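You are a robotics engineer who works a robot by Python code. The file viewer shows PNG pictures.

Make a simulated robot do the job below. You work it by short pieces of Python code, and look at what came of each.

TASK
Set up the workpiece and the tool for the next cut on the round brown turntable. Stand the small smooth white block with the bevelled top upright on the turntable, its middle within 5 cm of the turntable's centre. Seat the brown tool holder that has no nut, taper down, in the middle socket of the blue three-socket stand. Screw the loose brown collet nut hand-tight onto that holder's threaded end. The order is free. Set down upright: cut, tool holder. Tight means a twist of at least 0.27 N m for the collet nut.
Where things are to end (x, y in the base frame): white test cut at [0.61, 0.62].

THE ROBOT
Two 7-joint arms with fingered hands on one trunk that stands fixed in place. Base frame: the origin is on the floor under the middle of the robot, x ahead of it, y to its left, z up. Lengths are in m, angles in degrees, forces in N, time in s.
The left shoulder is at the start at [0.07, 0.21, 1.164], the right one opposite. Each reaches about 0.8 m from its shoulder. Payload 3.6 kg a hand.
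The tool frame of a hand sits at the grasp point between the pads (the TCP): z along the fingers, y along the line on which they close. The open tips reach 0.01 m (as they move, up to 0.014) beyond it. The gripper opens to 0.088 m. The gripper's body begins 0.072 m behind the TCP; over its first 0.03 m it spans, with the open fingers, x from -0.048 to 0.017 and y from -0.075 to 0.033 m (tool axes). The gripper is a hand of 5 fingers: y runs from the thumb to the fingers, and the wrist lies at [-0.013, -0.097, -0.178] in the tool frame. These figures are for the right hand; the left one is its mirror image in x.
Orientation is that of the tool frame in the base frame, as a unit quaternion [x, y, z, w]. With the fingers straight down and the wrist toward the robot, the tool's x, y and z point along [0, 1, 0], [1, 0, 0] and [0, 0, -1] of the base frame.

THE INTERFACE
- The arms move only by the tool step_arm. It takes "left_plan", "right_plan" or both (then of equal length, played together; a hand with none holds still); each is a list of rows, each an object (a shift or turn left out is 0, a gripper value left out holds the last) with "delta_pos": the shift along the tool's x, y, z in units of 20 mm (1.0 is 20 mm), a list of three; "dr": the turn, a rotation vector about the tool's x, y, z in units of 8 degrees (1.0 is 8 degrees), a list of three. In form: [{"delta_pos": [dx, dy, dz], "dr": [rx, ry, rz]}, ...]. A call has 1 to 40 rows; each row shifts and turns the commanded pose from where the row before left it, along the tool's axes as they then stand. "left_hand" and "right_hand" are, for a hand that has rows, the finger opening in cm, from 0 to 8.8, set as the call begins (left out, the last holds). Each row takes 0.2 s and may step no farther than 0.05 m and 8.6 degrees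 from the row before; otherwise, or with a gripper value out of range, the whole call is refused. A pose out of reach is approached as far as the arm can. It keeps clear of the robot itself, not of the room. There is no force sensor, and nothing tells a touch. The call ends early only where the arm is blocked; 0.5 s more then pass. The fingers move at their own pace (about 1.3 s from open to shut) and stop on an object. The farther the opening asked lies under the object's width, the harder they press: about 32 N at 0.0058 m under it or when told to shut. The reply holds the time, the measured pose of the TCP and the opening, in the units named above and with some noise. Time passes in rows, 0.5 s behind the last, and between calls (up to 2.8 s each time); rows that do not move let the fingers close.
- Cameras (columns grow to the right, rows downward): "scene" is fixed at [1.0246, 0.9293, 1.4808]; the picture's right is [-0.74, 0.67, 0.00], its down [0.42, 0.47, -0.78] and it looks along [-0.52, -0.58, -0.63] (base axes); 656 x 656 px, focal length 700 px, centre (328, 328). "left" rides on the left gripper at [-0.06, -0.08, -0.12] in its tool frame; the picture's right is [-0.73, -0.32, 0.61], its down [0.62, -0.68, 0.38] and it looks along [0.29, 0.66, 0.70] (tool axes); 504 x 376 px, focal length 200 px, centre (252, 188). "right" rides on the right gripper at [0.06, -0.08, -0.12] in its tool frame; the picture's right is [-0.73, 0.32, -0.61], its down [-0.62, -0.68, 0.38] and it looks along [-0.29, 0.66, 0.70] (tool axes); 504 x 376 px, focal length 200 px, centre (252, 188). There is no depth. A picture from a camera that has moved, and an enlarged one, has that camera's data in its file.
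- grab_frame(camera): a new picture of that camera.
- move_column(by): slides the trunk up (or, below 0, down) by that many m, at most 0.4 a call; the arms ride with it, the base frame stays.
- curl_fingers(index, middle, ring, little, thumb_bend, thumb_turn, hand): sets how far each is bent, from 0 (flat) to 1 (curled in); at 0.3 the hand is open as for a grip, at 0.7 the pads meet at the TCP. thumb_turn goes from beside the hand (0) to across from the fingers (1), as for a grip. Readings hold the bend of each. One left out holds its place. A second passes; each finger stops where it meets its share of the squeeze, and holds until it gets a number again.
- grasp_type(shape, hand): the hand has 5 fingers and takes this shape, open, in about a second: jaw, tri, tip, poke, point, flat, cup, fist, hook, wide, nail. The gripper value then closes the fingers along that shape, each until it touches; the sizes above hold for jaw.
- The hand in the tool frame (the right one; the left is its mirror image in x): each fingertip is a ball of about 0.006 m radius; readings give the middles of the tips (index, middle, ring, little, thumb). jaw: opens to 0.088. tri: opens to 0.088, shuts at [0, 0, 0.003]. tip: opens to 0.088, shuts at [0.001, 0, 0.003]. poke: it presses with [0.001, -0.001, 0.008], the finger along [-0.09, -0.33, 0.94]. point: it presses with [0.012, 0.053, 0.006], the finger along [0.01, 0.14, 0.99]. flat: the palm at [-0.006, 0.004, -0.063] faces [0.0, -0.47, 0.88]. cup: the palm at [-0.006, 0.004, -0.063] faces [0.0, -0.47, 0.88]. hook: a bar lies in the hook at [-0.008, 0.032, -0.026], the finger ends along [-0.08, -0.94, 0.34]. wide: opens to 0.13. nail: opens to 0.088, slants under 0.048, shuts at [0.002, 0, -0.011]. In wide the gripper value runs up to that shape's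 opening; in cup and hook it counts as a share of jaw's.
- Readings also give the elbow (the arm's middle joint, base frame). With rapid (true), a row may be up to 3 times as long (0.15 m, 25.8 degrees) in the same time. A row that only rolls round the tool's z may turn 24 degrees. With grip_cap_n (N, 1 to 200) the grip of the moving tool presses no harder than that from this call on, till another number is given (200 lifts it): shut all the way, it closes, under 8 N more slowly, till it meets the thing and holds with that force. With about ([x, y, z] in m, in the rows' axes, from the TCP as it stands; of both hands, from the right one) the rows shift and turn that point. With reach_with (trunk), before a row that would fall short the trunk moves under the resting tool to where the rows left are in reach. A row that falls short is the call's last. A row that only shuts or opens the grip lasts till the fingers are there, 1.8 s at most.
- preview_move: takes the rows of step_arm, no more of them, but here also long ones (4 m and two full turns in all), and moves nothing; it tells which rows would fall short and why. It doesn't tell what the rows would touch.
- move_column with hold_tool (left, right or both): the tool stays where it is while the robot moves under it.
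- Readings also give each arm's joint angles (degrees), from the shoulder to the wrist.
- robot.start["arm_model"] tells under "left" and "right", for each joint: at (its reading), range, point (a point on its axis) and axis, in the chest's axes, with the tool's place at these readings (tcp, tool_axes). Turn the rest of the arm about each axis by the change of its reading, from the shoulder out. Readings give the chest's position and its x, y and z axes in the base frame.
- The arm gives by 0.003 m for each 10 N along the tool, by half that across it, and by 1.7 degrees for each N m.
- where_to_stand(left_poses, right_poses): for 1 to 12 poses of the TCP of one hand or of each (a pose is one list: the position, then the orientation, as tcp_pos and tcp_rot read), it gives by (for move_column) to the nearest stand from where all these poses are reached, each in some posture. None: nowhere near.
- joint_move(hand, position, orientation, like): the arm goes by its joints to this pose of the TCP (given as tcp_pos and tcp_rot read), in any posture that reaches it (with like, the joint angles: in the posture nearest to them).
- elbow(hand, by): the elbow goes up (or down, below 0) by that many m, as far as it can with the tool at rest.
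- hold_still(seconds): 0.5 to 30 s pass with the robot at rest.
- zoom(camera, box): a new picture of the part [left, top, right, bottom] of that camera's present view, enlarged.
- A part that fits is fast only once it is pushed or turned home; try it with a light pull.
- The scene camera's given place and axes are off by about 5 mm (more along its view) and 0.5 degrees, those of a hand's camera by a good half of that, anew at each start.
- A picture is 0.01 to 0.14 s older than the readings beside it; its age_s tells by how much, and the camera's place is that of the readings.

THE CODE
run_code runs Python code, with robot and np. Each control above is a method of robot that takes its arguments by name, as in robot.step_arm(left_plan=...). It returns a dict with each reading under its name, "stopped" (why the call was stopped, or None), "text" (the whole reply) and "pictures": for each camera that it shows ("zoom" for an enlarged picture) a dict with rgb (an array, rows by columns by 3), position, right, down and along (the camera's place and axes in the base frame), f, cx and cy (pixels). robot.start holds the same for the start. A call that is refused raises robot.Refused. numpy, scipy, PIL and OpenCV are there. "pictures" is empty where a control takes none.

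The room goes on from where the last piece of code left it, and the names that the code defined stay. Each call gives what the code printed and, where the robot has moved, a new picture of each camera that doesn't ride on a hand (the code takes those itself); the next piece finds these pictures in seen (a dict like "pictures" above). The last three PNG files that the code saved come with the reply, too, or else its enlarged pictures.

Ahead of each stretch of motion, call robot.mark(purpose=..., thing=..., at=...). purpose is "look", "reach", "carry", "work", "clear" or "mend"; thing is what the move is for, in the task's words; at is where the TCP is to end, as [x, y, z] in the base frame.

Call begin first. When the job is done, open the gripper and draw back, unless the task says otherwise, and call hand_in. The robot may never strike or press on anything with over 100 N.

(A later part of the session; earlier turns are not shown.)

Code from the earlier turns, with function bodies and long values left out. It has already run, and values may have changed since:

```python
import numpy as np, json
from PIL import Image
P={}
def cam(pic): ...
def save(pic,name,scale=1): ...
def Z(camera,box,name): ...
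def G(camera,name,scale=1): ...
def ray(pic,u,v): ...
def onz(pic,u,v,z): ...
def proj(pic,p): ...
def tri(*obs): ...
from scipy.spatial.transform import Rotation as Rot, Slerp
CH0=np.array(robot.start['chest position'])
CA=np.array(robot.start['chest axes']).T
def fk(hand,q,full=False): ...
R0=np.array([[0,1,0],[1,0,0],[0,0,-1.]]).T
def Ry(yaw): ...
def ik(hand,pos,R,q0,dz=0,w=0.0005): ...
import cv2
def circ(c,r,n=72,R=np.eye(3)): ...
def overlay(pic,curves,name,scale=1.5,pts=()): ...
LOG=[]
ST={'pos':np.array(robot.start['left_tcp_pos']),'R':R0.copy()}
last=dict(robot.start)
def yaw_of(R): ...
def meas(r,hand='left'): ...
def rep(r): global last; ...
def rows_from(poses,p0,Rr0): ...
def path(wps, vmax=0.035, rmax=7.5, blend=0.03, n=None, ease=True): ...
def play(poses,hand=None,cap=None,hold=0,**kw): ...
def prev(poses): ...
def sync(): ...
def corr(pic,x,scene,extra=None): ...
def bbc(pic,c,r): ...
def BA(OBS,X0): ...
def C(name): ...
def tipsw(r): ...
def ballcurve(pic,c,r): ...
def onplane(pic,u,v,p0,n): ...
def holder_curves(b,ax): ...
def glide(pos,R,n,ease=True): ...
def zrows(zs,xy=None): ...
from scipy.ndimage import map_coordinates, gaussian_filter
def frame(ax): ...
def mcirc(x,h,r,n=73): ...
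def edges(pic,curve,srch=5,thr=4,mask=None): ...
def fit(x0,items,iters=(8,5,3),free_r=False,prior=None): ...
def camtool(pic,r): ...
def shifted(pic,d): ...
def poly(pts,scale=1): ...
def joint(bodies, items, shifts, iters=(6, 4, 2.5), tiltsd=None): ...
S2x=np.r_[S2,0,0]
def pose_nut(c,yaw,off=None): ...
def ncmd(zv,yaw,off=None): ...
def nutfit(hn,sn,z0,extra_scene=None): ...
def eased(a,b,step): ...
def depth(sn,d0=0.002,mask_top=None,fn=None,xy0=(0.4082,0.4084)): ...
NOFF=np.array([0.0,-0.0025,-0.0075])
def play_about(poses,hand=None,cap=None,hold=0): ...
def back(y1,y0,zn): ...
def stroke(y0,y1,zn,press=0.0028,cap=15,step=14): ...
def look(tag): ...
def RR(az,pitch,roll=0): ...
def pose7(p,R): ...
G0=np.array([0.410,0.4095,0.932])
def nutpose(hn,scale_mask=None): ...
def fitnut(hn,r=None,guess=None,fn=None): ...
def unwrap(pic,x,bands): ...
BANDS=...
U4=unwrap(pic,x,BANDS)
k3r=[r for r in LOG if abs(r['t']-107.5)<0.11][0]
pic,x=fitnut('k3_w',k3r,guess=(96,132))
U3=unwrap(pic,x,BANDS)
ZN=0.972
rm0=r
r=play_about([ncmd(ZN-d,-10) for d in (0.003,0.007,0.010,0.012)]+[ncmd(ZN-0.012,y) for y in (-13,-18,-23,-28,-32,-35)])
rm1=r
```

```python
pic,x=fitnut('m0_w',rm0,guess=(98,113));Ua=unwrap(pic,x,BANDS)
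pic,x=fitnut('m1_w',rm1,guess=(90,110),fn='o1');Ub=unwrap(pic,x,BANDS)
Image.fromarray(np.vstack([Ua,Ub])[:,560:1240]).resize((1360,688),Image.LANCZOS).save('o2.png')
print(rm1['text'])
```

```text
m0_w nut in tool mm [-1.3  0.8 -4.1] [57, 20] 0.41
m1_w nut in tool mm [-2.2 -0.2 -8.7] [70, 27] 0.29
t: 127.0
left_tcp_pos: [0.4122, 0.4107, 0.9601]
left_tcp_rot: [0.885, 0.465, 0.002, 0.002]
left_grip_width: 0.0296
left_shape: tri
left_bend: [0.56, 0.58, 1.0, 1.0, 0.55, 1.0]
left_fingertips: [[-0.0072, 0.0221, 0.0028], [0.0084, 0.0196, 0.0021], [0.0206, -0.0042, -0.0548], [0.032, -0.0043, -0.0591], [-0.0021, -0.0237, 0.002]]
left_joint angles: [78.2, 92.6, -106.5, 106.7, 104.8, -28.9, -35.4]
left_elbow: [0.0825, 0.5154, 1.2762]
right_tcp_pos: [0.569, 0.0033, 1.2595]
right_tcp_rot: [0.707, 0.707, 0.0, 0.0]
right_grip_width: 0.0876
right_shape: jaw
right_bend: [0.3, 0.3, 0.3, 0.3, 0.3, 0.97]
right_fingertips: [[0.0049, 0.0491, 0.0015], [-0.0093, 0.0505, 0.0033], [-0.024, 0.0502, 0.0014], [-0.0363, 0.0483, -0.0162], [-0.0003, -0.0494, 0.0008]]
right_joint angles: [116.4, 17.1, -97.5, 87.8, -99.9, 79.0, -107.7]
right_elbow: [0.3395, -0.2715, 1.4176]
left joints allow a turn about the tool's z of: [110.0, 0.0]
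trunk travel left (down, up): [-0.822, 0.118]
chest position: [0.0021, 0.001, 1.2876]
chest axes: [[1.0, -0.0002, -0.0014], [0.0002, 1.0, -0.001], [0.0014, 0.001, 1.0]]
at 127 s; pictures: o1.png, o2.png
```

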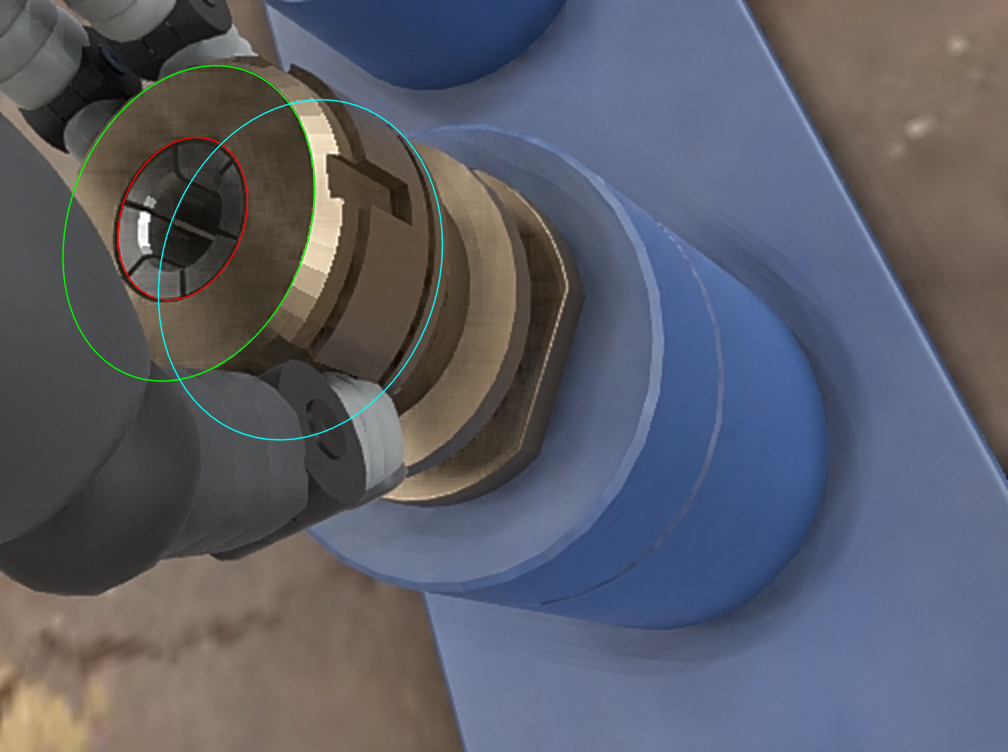

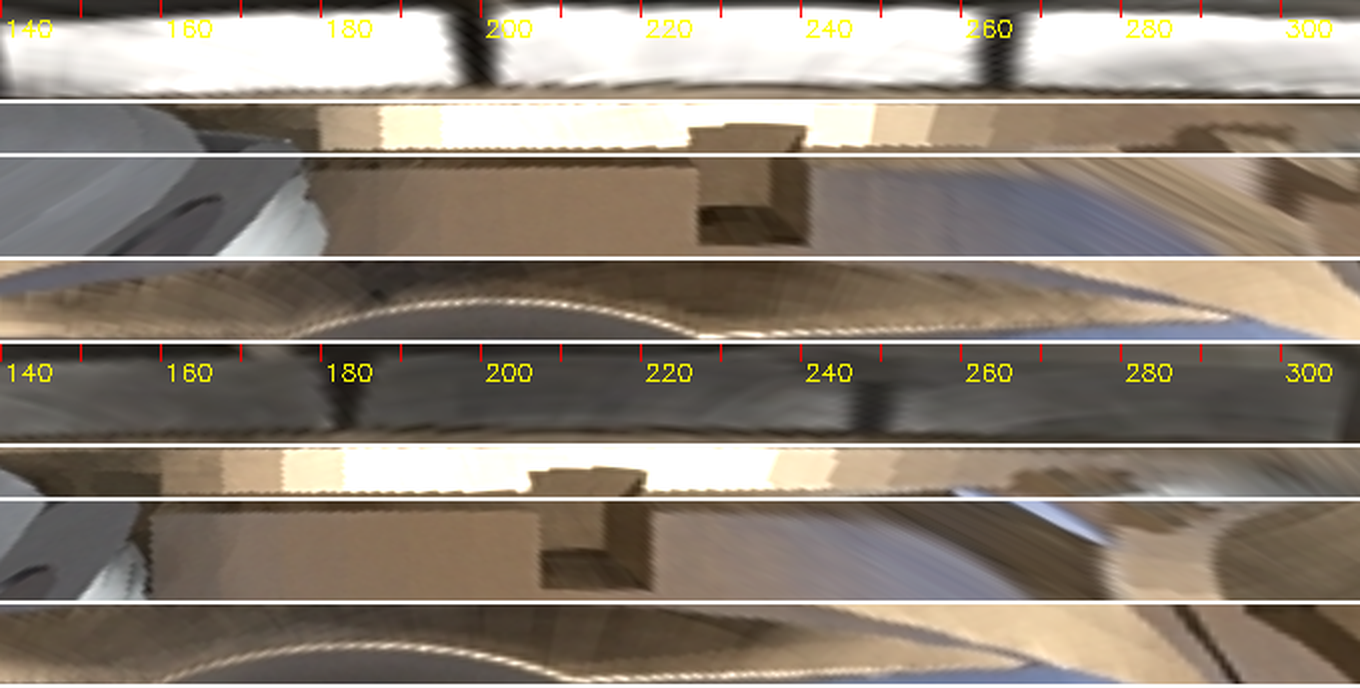

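```python
def camfit(hn,r,fn=None,u0=None):
    p,R=meas(r);pic=C(hn)
    d=p+R@np.array([-0.0601,-0.0796,-0.1199])-P[hn]['position']+np.array([-0.001,-0.0005,0])
    right=lambda u,v:u>225 or v>262
    its=[(hn,'S',0,0.031,right),(hn,'S',-0.0705,0.032,lambda u,v:u>350 and v>150),(hn,'S',-0.0215,0.032,lambda u,v:u>335 and v>130),
         (hn,'N',0,0.018,lambda u,v:(v<70 and u>50) or (u>125 and v<165)),(hn,'N',-0.0374,0.022,lambda u,v:u>232 or (v>222 and u>205))]
    c=onz(shifted(pic,d),*u0,0.972)
    out,show,y=joint({'S':S2x,'N':np.r_[c,0,0]},its,{hn:('a',d)},iters=(8,6,4,2.5,2),tiltsd={'N':0.002})
    tcp=p+np.array([-0.001,-0.0005,0])+y[5:8]
    print('tcp(vision)',tcp,'nut in tool',np.round(R.T@(out['N'][:3]-tcp)*1000,1))
    if fn: show(hn,fn,2)
    return tcp,out['N']
camfit('m0_w',rm0,'o1',(98,113));camfit('m1_w',rm1,'o2',(90,110))
p,R=meas(rm1)
for nm,uv,x in [('ring PIP',(435/1.5,540/1.5),0.026),('little PIP',(511/1.5,526/1.5),0.037)]:
    print(nm,R.T@(onplane(C('m1_s'),*uv,p+R[:,0]*x,R[:,0])-p))
```

```text
[40, 18, 10, 32, 23] 0.4253844998118253
N [0.4106 0.4085 0.9708 0.0009 0.0012]
shift [ 1.9576  1.0608 -2.3703]
tcp(vision) [0.4125 0.4107 0.9633] nut in tool [-2.4 -1.5 -7.4]
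[40, 10, 10, 36, 22] 0.25359952640685557
N [0.4099 0.408  0.9723 0.004  0.0006]
shift [ 2.5998 -0.8257  0.2752]
tcp(vision) [0.4138 0.4094 0.9604] nut in tool [ -3.3  -2.4 -11.9]
ring PIP [ 0.026   0.0141 -0.0249]
little PIP [ 0.037   0.0059 -0.0335]
at 127 s; pictures: o1.png, o2.png
```

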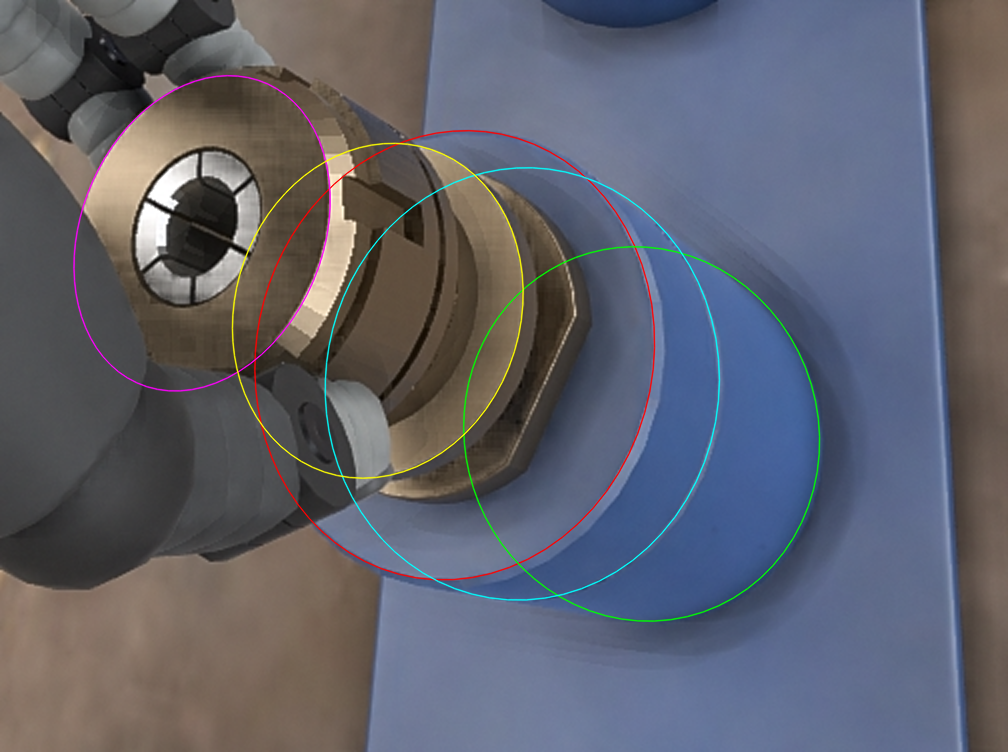

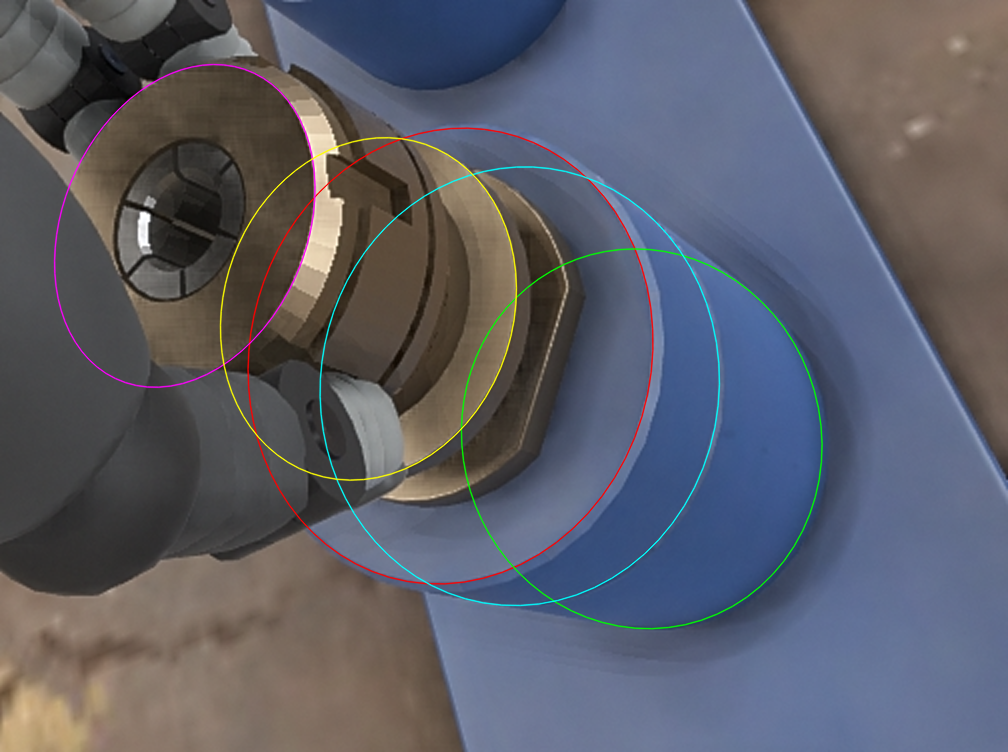

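```python
r=play_about([ncmd(ZN-0.0145,-35),ncmd(ZN-0.017,-36)]+[ncmd(ZN-0.017,y) for y in (-39,-43,-47)],cap=200,hand=0);print(r['left_fingertips'])
look('m2');rm2=r;print(r['left_tcp_rot'])
camfit('m2_w',rm2,None,(86,108))
def angles(hn,r,u0):
    tcp,N=camfit(hn,r,None,u0);p,R=meas(r)
    pic=shifted(C(hn),tcp+R@np.array([-0.0601,-0.0796,-0.1199])-P[hn]['position'])
    return unwrap(pic,N,BANDS)
Us=[angles('m0_w',rm0,(98,113)),angles('m1_w',rm1,(90,110)),angles('m2_w',rm2,(86,108))]
Image.fromarray(np.vstack(Us)[:,520:1200]).resize((1360,1032),Image.LANCZOS).save('o2.png')
```

```text
t 128.6 stop None pos [0.4157 0.412  0.9559] err mm [3.4 3.1 8.5] yaw -46.06 roterr [ 0.17 -0.43  0.94] w 0.0269
   q [77.8, 89.9, -105.9, 101.5, 118.3, -34.8, -56.9] chest [0.0017, 0.0013, 1.2862] bend [0.56, 0.6, 1.0, 1.0, 0.55, 0.99]
[[-0.0081, 0.0212, 0.0027], [0.0077, 0.0187, 0.0005], [0.0206, -0.0042, -0.0548], [0.032, -0.0043, -0.0591], [-0.0021, -0.0237, 0.002]]
[0.927, 0.374, 0.004, 0.0]
[33, 21, 12, 34, 19] 0.320193443222769
N [ 0.4105  0.4072  0.9701  0.0002 -0.0001]
shift [ 0.6414 -2.9277 -1.0976]
tcp(vision) [0.4153 0.4086 0.9548] nut in tool [ -4.4  -2.3 -15.4]
[40, 18, 10, 32, 23] 0.4253844998118253
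N [0.4106 0.4085 0.9708 0.0009 0.0012]
shift [ 1.9576  1.0608 -2.3703]
tcp(vision) [0.4125 0.4107 0.9633] nut in tool [-2.4 -1.5 -7.4]
[40, 10, 10, 36, 22] 0.25359952640685557
N [0.4099 0.408  0.9723 0.004  0.0006]
shift [ 2.5998 -0.8257  0.2752]
tcp(vision) [0.4138 0.4094 0.9604] nut in tool [ -3.3  -2.4 -11.9]
[33, 21, 12, 34, 19] 0.320193443222769
N [ 0.4105  0.4072  0.9701  0.0002 -0.0001]
shift [ 0.6414 -2.9277 -1.0976]
tcp(vision) [0.4153 0.4086 0.9548] nut in tool [ -4.4  -2.3 -15.4]
at 129 s; pictures: scene, m2_w.png, m2_s.png, o2.png
```

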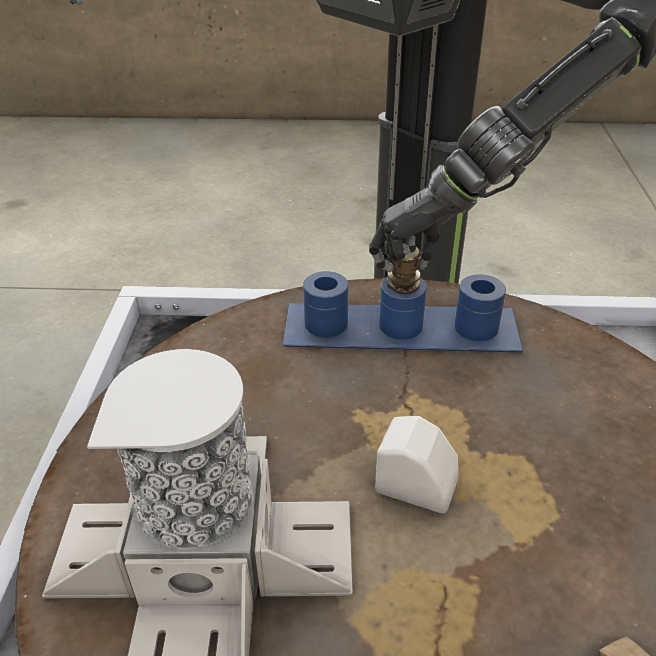

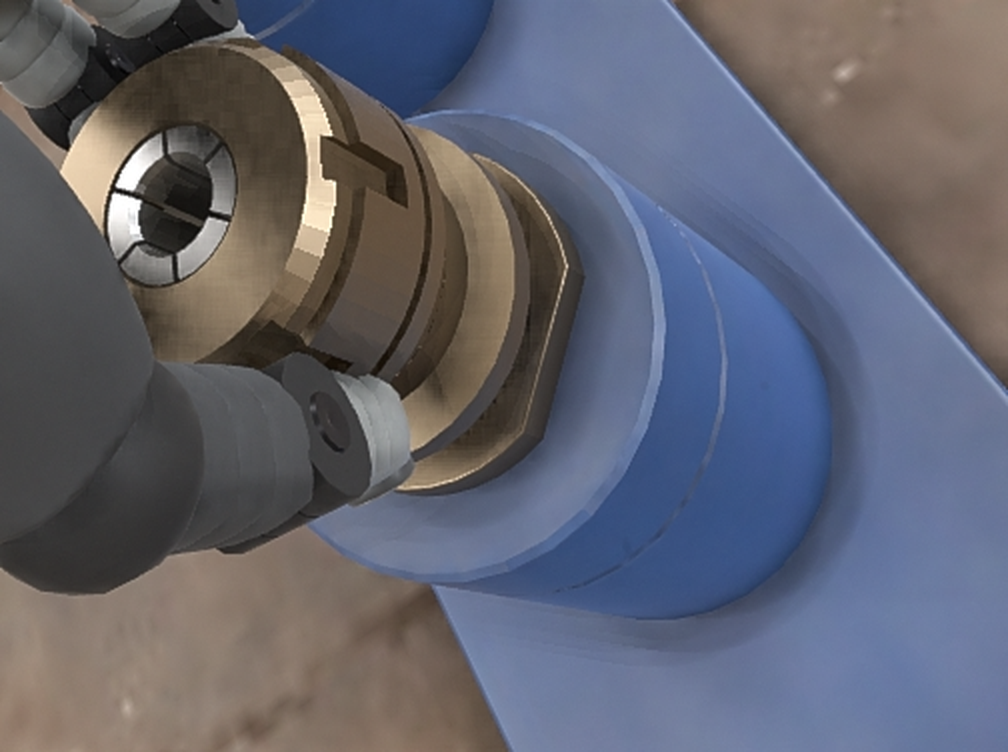

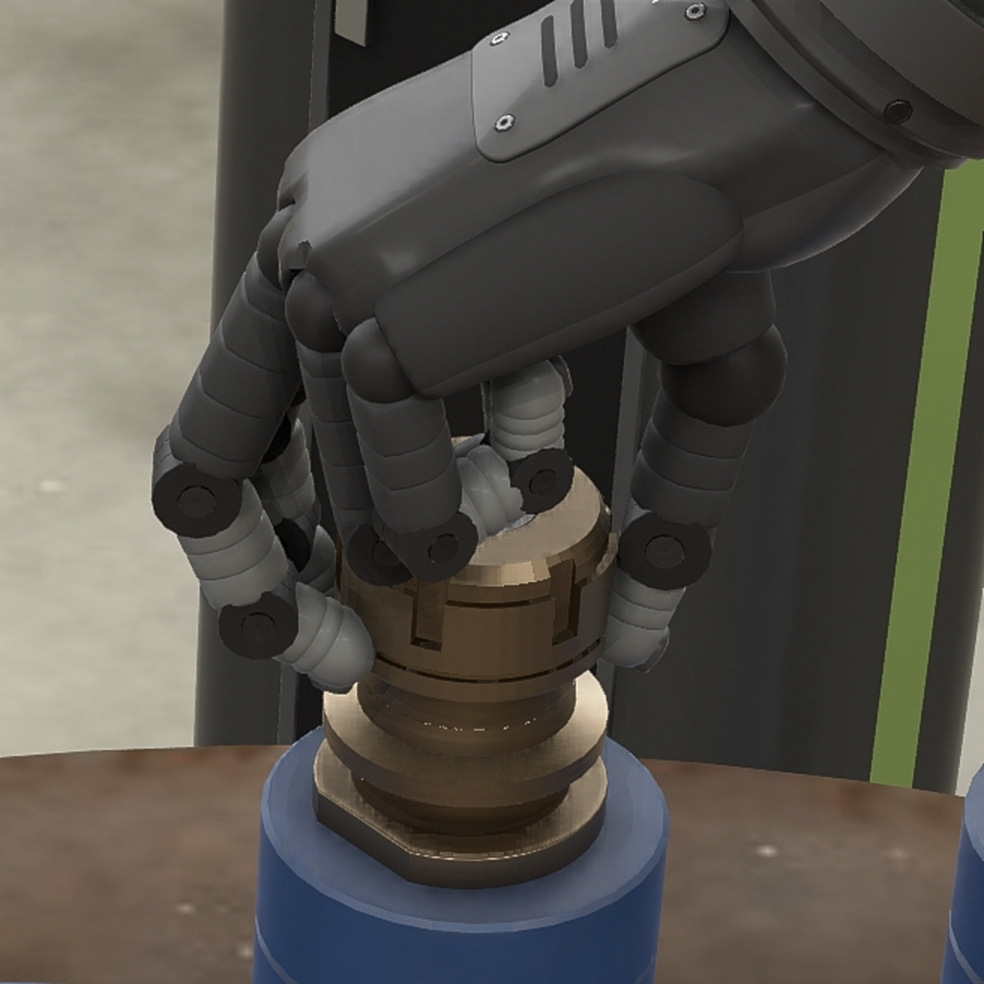

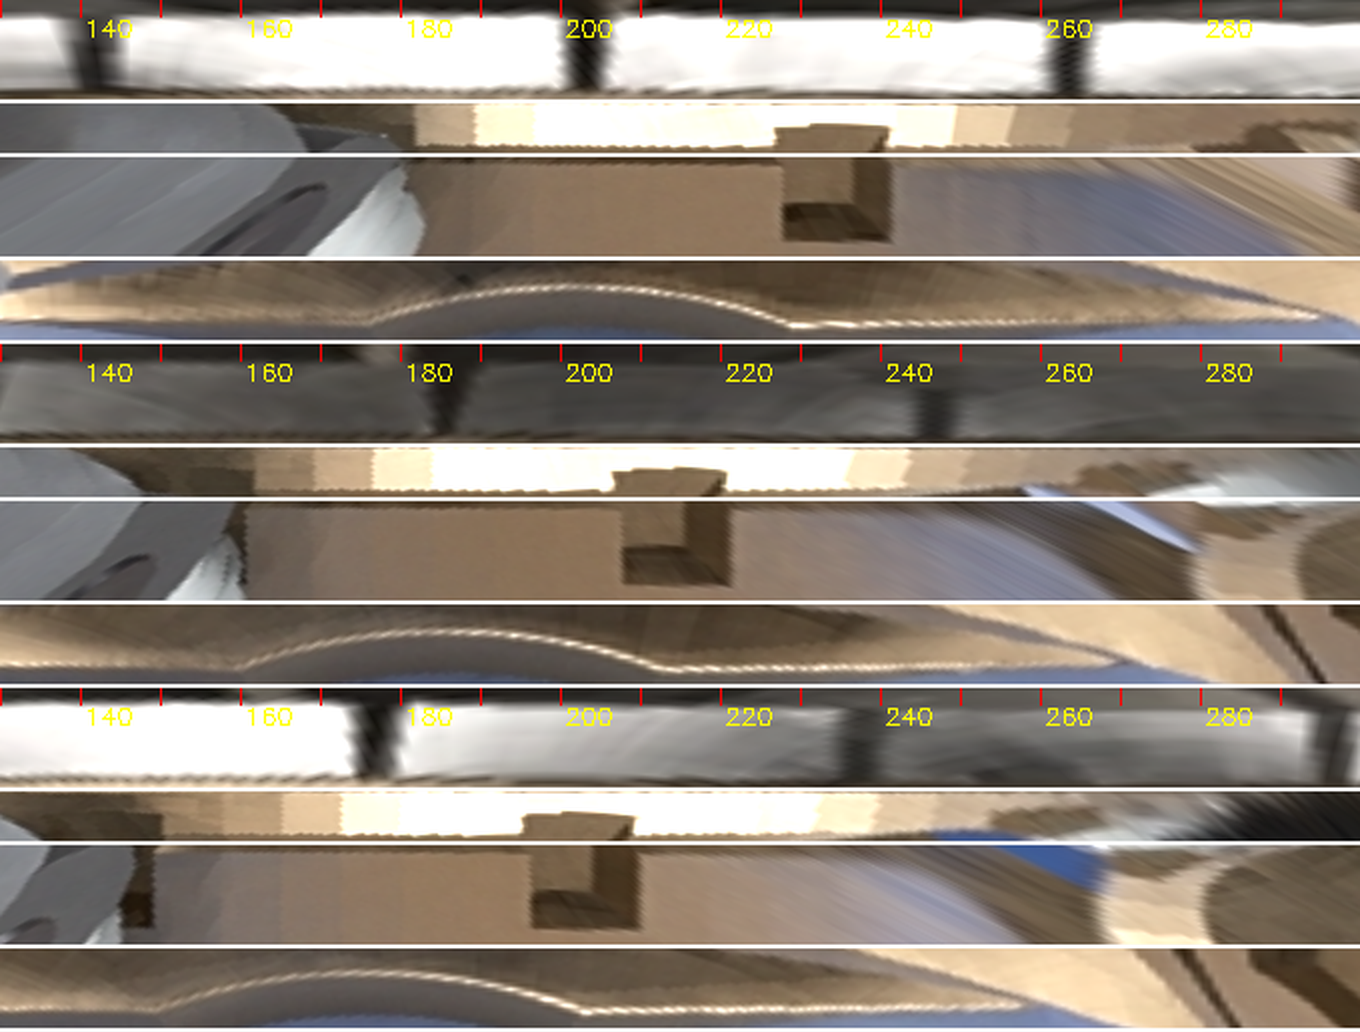

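```python
a=P['zn7']['rgb'][560:650,150:470].astype(float).mean(2);b=P['m2_s']['rgb'][560:650,150:470].astype(float).mean(2)
print('stand shift px',cv2.phaseCorrelate(a[:,:60],b[:,:60]),cv2.phaseCorrelate(a[:,-60:],b[:,-60:]))
r=play_about([ncmd(ZN-0.013,-47),ncmd(ZN-0.0095,-47)]);print(r['left_fingertips'],r['left_tcp_rot'])
r=play([],hand=5.8,hold=1);print(r['left_fingertips'],r['left_tcp_rot'])
look('m3');rm3=r
def fkpose(r):
    pf,Rf=fk('left',r['left_joint angles']);A=np.array(r['chest axes']).T
    return np.array(r['chest position'])+A@(CA.T@(pf-CH0)),A@CA.T@Rf
for rr in LOG[-14:]:
    pf,Rf=fkpose(rr);print(rr['t'],pf,round(yaw_of(Rf),2),round(yaw_of(meas(rr)[1]),2))
```

```text
stand shift px ((0.030230618386191566, -0.04389444221624217), 1.019429486416258) ((-0.17407442081205105, 0.04502144756818893), 0.961926561305278)
t 129.6 stop None pos [0.4142 0.4096 0.9581] err mm [1.9 0.7 3.2] yaw -46.31 roterr [ 0.23 -0.28  0.69] w 0.0259
   q [77.9, 90.1, -105.5, 101.8, 117.9, -35.4, -56.5] chest [0.0027, 0.0008, 1.2867] bend [0.56, 0.59, 1.0, 1.0, 0.55, 0.99]
[[-0.0081, 0.0212, 0.0027], [0.0079, 0.0189, 0.0029], [0.0206, -0.0042, -0.0548], [0.032, -0.0043, -0.0591], [-0.0021, -0.0237, 0.002]] [0.928, 0.372, 0.003, -0.001]
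t 131.1 stop None pos [0.4121 0.4088 0.9547] err mm [-0.2 -0.1 -0.2] yaw -47.04 roterr [ 0.15 -0.06 -0.04] w 0.0589
   q [77.6, 90.0, -105.8, 101.8, 118.4, -35.3, -57.5] chest [0.0028, 0.0003, 1.2868] bend [0.43, 0.43, 0.95, 0.97, 0.43, 0.99]
[[-0.0066, 0.0352, 0.0031], [0.0078, 0.0349, 0.0036], [0.0218, -0.0065, -0.0464], [0.0302, -0.0074, -0.0521], [-0.0003, -0.0357, 0.0027]] [0.93, 0.366, 0.001, -0.001]
101.7 [0.4095 0.4105 0.9683] 54.86 54.98
103.9 [0.4097 0.4114 0.9673] 55.01 54.98
107.5 [0.4058 0.4057 0.9655] -114.92 -114.82
109.3 [0.4062 0.4085 0.9641] -114.97 -114.96
112.2 [0.4093 0.4112 0.9678] 54.93 54.98
114.2 [0.4098 0.4105 0.9676] 54.74 54.83
118.1 [0.4073 0.4081 0.9642] -114.83 -114.82
119.6 [0.4068 0.4076 0.9637] -114.97 -115.07
122.0 [0.4096 0.409  0.9667] -10.1 -9.98
124.5 [0.4101 0.4093 0.967 ] -9.99 -9.98
127.0 [0.4112 0.409  0.963 ] -34.49 -34.56
128.6 [0.4126 0.409  0.9581] -46.04 -46.06
129.6 [0.4127 0.4076 0.9603] -46.27 -46.31
131.1 [0.4103 0.406  0.9573] -46.89 -47.04
at 131 s; pictures: scene, m3_w.png, m3_s.png
```

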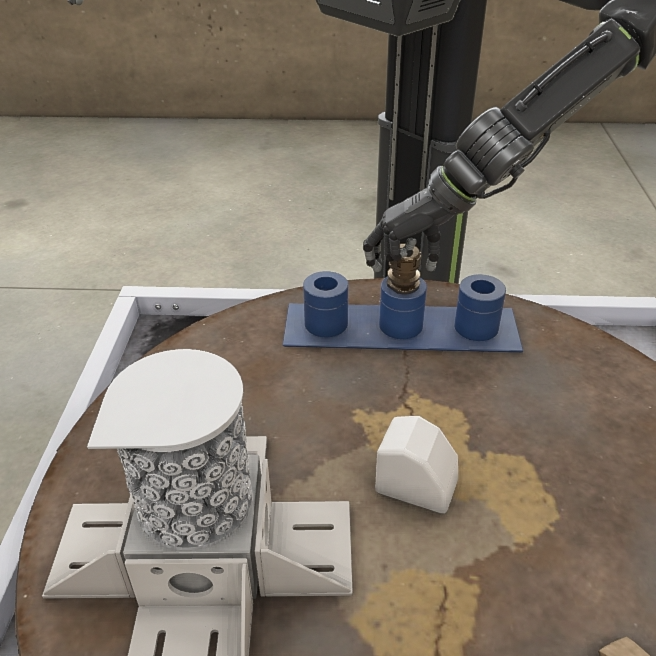

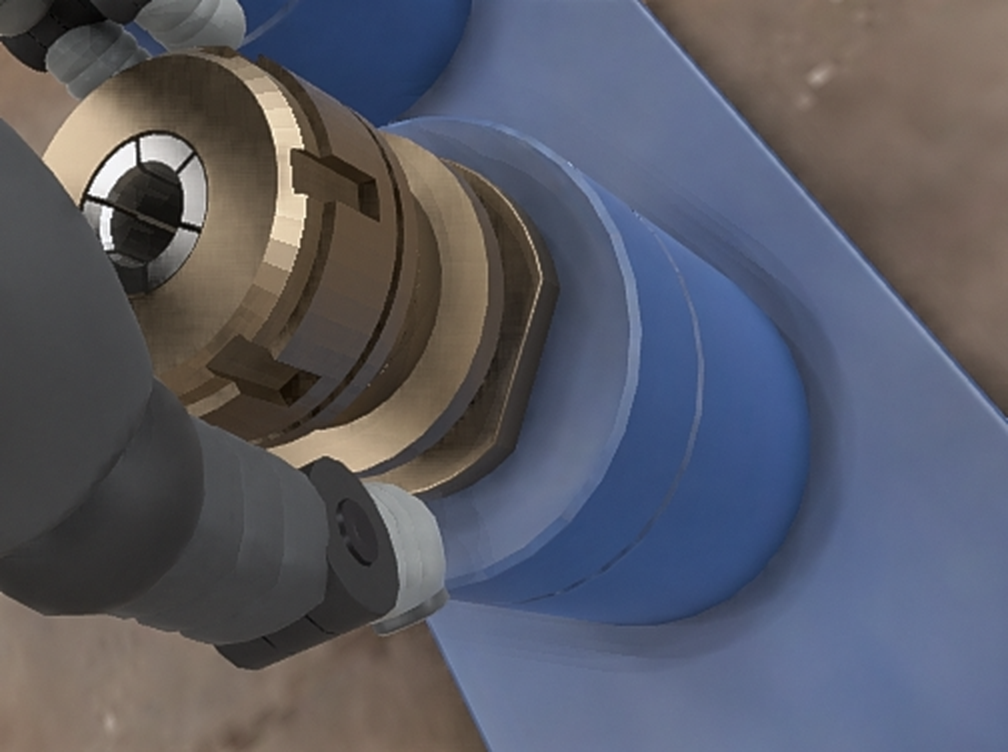

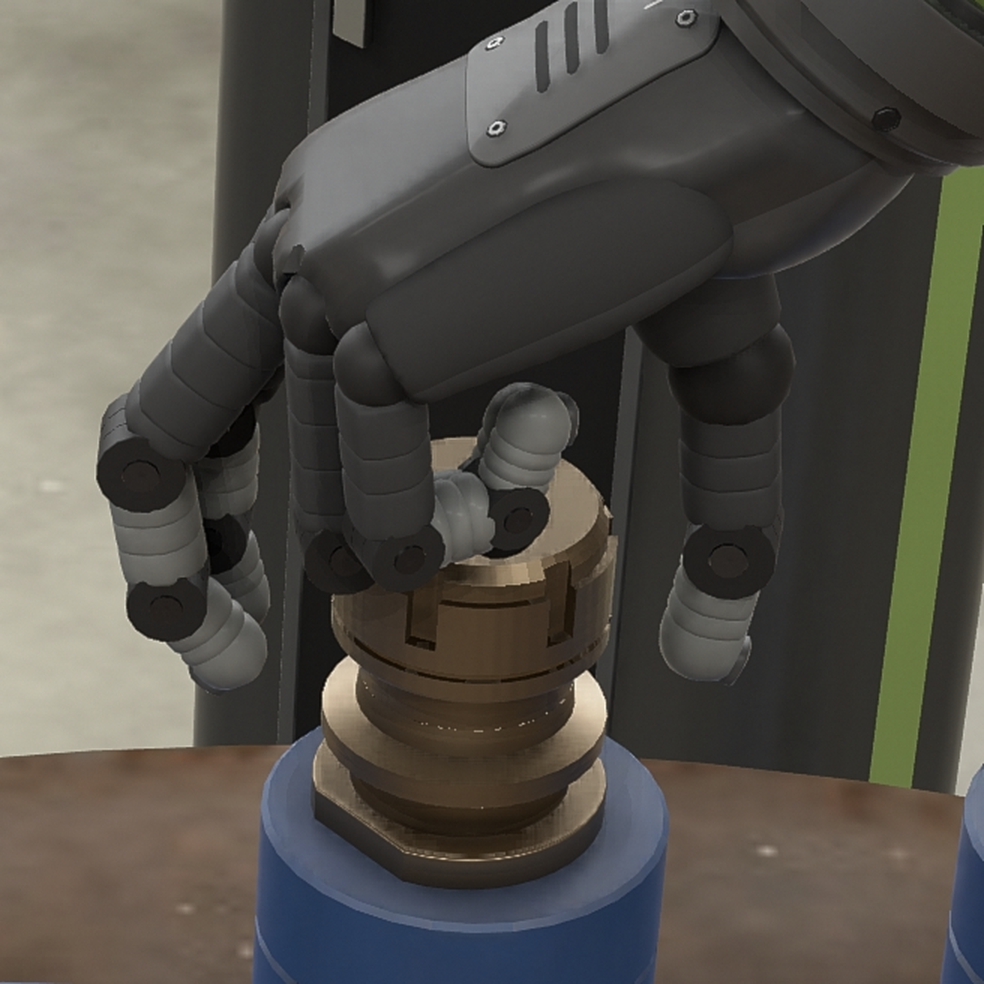

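```python
U3m=angles('m3_w',rm3,(72,107))
ZG=ZN+0.004
r=play_about([ncmd(ZN-0.005,-46),ncmd(ZN+0.001,-45),ncmd(ZG,-45)])
r=play([],hand=0,cap=200,hold=6);print(r['left_fingertips'],r['left_tcp_rot'])
Z('left',[222,185,374,298],'m4_w');rm4=r
def wedge(dz,dy,yaw): return ncmd(ZG-dz,yaw,NOFF+np.array([0,dy,0]))
pp=[wedge(0.003,0.003,-45),wedge(0.006,0.006,-46),wedge(0.008,0.008,-49)]+[wedge(0.008+0.0004*i,0.008,y) for i,y in enumerate((-54,-59,-64,-68,-70))]
r=play(pp);print(r['left_fingertips'],r['left_tcp_rot'])
look('m5');rm5=r
```

```text
[34, 17, 7, 29, 12] 0.37407385039923974
N [0.4102 0.4076 0.971  0.001  0.0001]
shift [ 2.3967 -1.3037 -0.6863]
tcp(vision) [0.4135 0.407  0.954 ] nut in tool [ -1.9  -2.7 -17. ]
t 132.1 stop None pos [0.4115 0.4094 0.9677] err mm [-0.9  0.5 -0.7] yaw -44.82 roterr [0.   0.   0.18] w 0.0588
   q [78.3, 91.5, -104.4, 103.8, 115.2, -36.1, -52.2] chest [0.0027, 0.0003, 1.2868] bend [0.43, 0.43, 0.95, 0.96, 0.43, 0.99]
t 134.4 stop None pos [0.4108 0.4092 0.9673] err mm [-1.6  0.3 -1.1] yaw -44.72 roterr [0.   0.   0.28] w 0.0255
   q [78.3, 91.5, -104.4, 103.8, 115.2, -36.0, -52.2] chest [0.0029, 0.0009, 1.2868] bend [0.55, 0.56, 1.0, 1.0, 0.55, 1.0]
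[[-0.0086, 0.022, 0.0031], [0.0093, 0.0208, 0.0031], [0.0217, -0.0058, -0.0532], [0.0299, -0.0063, -0.0583], [0.0, -0.0239, 0.001]] [0.923, 0.385, 0.0, 0.0]
t 136.6 stop None pos [0.4105 0.4118 0.9661] err mm [ 1.8 -4.1  7.3] yaw -69.61 roterr [-0.22 -0.74  0.39] w 0.0278
   q [77.1, 85.6, -102.6, 92.3, 130.0, -53.0, -85.2] chest [0.0017, -0.001, 1.2876] bend [0.54, 0.56, 1.0, 1.0, 0.55, 1.0]
[[-0.0048, 0.0247, 0.0031], [0.0112, 0.0217, 0.0031], [0.0207, -0.0033, -0.0559], [0.0304, -0.0054, -0.0587], [-0.0027, -0.0221, 0.0026]] [0.984, 0.177, 0.006, 0.003]
at 137 s; pictures: scene, m4_w.png, m5_w.png, m5_s.png
```

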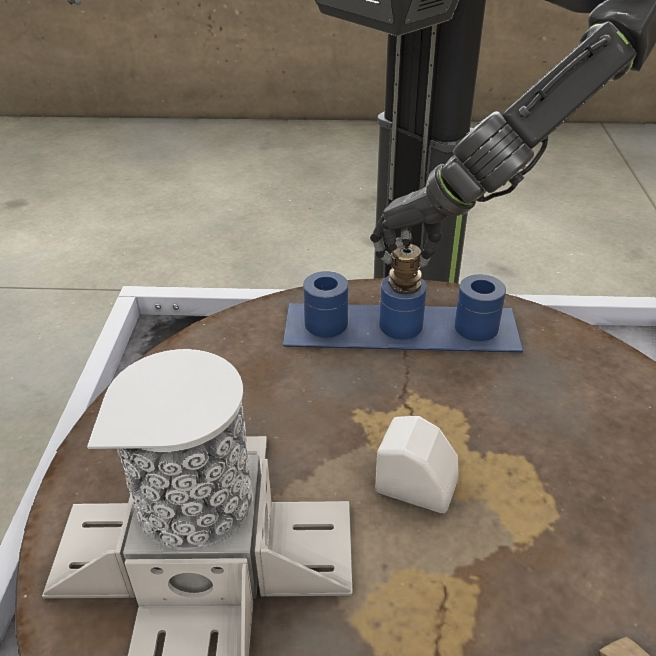

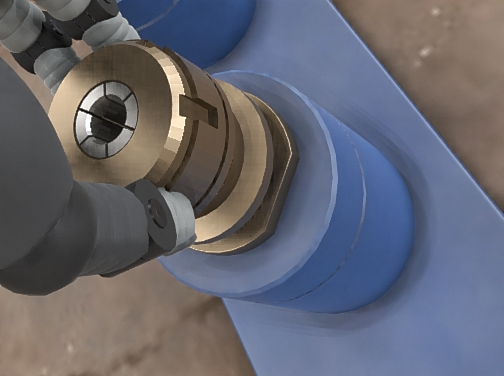

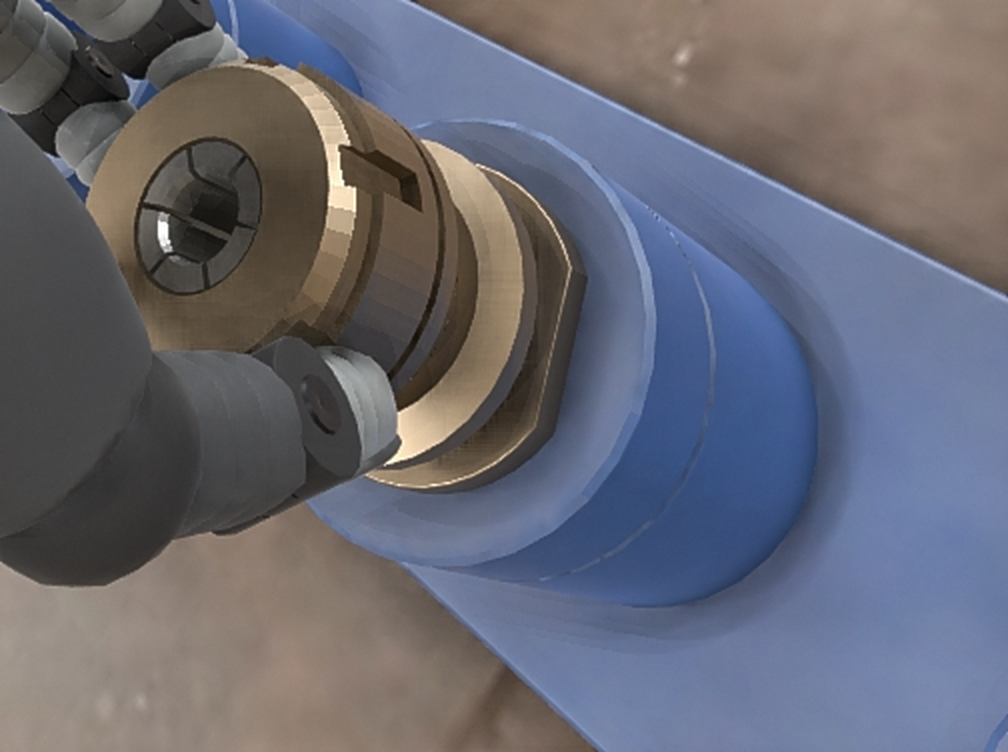

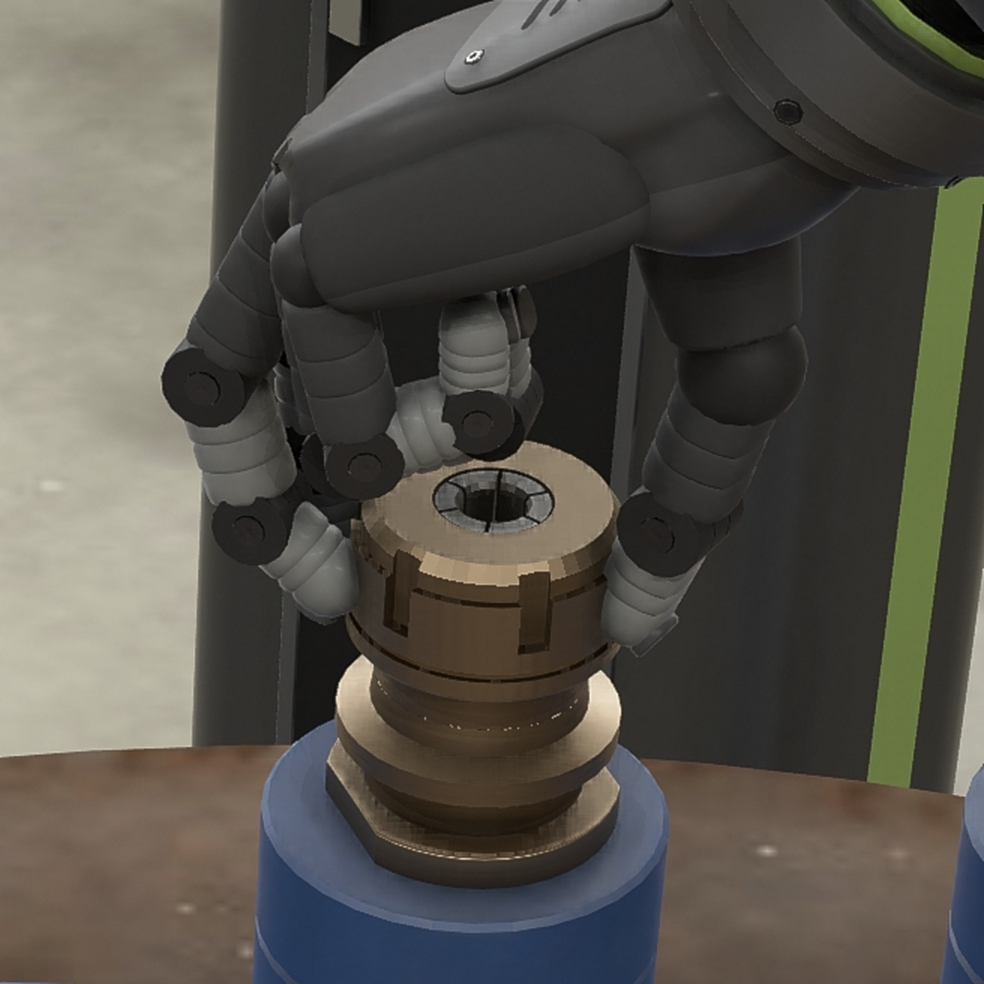

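```python
U4m=angles('m4_w',rm4,(106,119));U5m=angles('m5_w',rm5,(99,108))
Image.fromarray(np.vstack([U3m,U4m,U5m])[:,440:1120]).resize((1360,1032),Image.LANCZOS).save('o2.png')
for rr in (rm4,rm5):
    pf,Rf=fkpose(rr);print(rr['t'],pf,round(yaw_of(Rf),2),round(yaw_of(meas(rr)[1]),2))
```

```text
[34, 13, 12, 34, 27] 0.2596528690940559
N [0.4101 0.4076 0.9709 0.0018 0.0002]
shift [ 3.4657 -0.9717 -0.646 ]
tcp(vision) [0.4133 0.4077 0.9667] nut in tool [-2.3 -2.2 -4.3]
[30, 21, 10, 36, 23] 0.2588607828613907
N [ 0.4086  0.408   0.9706  0.0004 -0.0004]
shift [ 1.8264 -1.8233 -1.8868]
tcp(vision) [0.4113 0.4095 0.9642] nut in tool [-3.   0.5 -6.4]
134.4 [0.4103 0.4064 0.9695] -44.74 -44.72
136.6 [0.4069 0.4112 0.9678] -69.62 -69.61
at 137 s; pictures: o2.png
```

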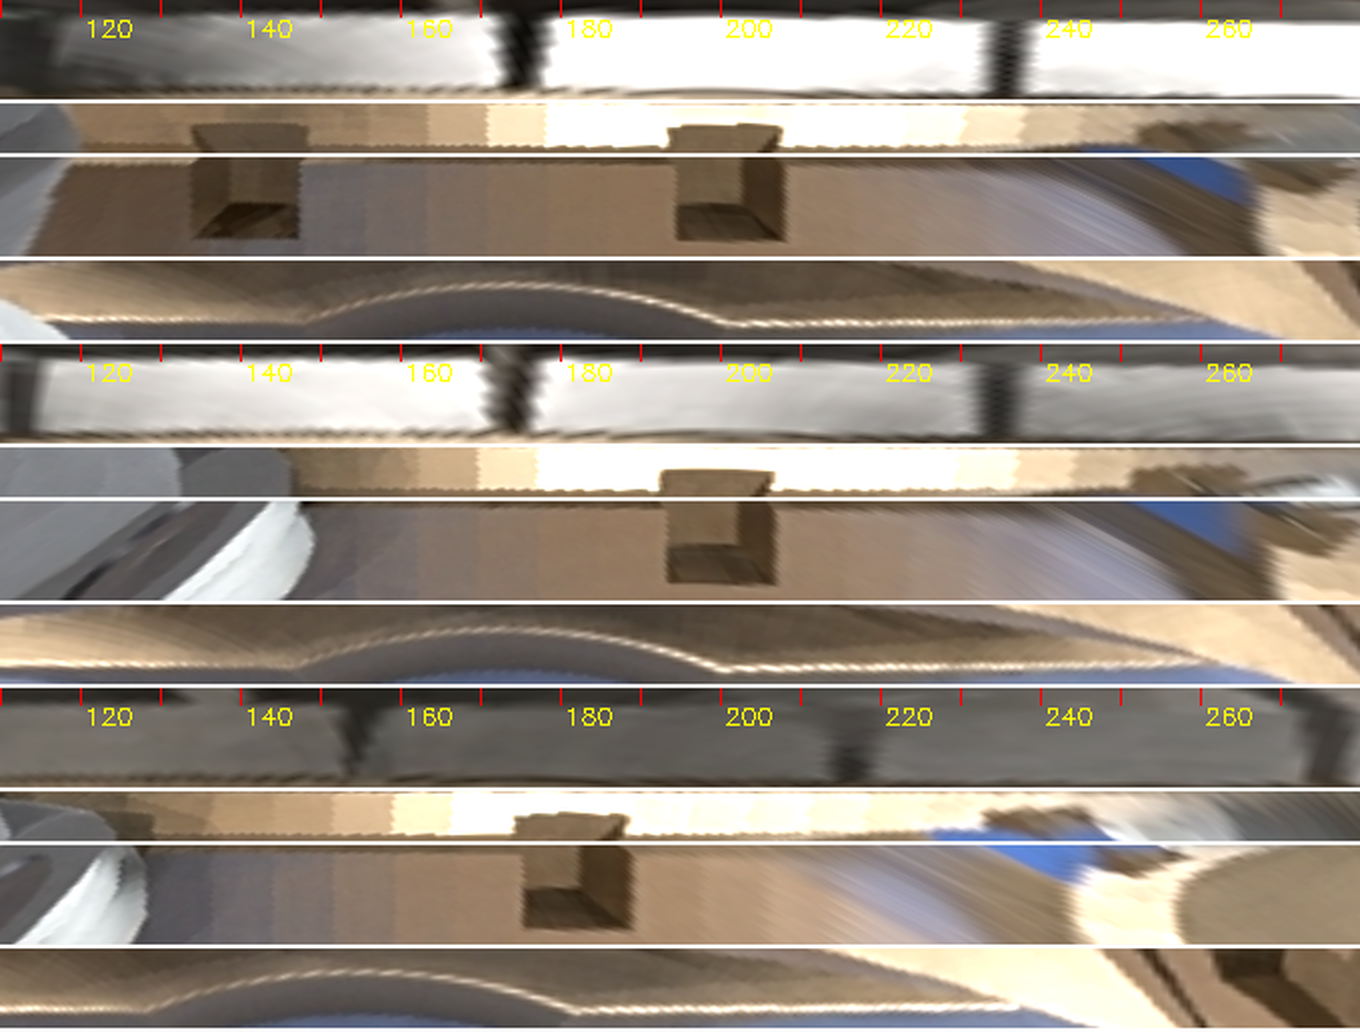

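```python
SR={'pos':np.mean([meas(r,'right')[0] for r in LOG[-14:]],axis=0),'R':R0.copy()}
print(SR['pos'])
def interp(p0,Ra,p1,Rb,n):
    sl=Slerp([0,1],Rot.from_matrix([Ra,Rb]));return [(p0+(p1-p0)*t,sl(t).as_matrix()) for t in np.linspace(0,1,n+1)[1:]]
for M in ([0.54,0.24,1.06],[0.52,0.22,1.10],[0.56,0.22,1.05]):
  M=np.array(M)
  print(M,proj(C('s0'),M),np.hypot(M[0]-0.617,M[1]-0.625))
  lp=[(np.array([0.411,0.41,1.06]),Ry(-60)),(M,Ry(10)),(M,Ry(-35))]
  print('  L',robot.preview_move(left_plan=rows_from(lp,ST['pos'],ST['R']))['text'].split('left fingertips')[0][:300].strip())
  for az in (70,85,100):
    Rg=RR(az,0);g=M+[0,0,-0.038]
    rp=interp(SR['pos'],SR['R'],g-0.09*Rg[:,2],Rg,6)+[(g,Rg)]
    print('  R',az,robot.preview_move(right_plan=rows_from(rp,SR['pos'],SR['R']))['text'].split('right fingertips')[0][:330].strip())
```

```text
[0.5688 0.0034 1.2593]
[0.54 0.24 1.06] [248.8973 179.9777] 0.39262450254664444
  L every row is in reach
  R 70 right hand would fall short: row 4, 5, 6, 7 (row 4: joint 5 at its end (1 is at the shoulder); short by 0.019 m and 6.0 degrees; another posture of the arm reaches the last pose; with reach_with the robot looks for a place from which the rows are in reach)
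  R 85 every row is in reach
  R 100 every row is in reach
[0.52 0.22 1.1 ] [249.5286 142.3388] 0.4164540791011657
  L every row is in reach
  R 70 right hand would fall short: row 4, 5, 6, 7 (row 4: joint 5 at its end (1 is at the shoulder); short by 0.011 m and 4.0 degrees; another posture of the arm reaches the last pose; with reach_with the robot looks for a place from which the rows are in reach)
  R 85 every row is in reach
  R 100 every row is in reach
[0.56 0.22 1.05] [228.3219 186.4847] 0.40899144245326213
  L every row is in reach
  R 70 right hand would fall short: row 4, 5, 6, 7 (row 4: joint 5 at its end (1 is at the shoulder); short by 0.018 m and 6.0 degrees; the last pose is in reach with the trunk moved by -0.05 m; with reach_with the robot looks for a place from which the rows are in reach)
  R 85 every row is in reach
  R 100 every row is in reach
at 137 s; pictures: scene
```

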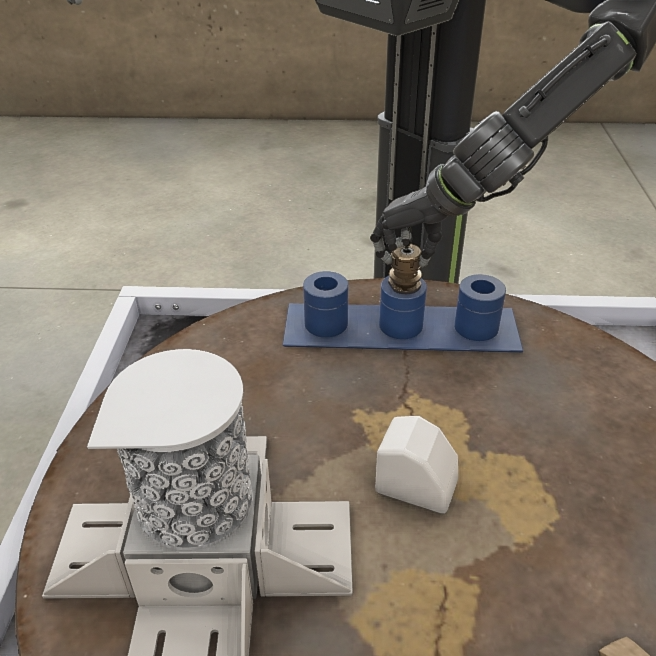

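```python
robot.mark(purpose='carry',thing='tool holder with collet nut',at=[0.55,0.26,1.06])
pp=[wedge(0.007,0.005,-70),wedge(0.004,0.002,-69),wedge(0.002,0.001,-68),wedge(0.0,0.001,-68),wedge(-0.004,0.001,-68),wedge(-0.010,0.001,-68),wedge(-0.017,0.001,-68),wedge(-0.023,0.001,-68)]
r=play(pp,cap=18,hand=0);print(r['left_fingertips'])
look('n1')
```

```text
t 138.6 stop None pos [0.4093 0.4097 0.9918] err mm [-1.9  0.4  0.4] yaw -67.74 roterr [0.07 0.25 0.26] w 0.0288
   q [79.4, 88.1, -99.8, 96.4, 125.8, -55.4, -77.4] chest [0.0043, 0.0036, 1.2871] bend [0.56, 0.56, 1.0, 1.0, 0.6, 1.0]
[[-0.0077, 0.0219, 0.0031], [0.0072, 0.021, 0.0025], [0.0207, -0.0033, -0.0559], [0.0307, -0.004, -0.0588], [0.0009, -0.0241, 0.002]]
at 139 s; pictures: scene, n1_w.png, n1_s.png
```

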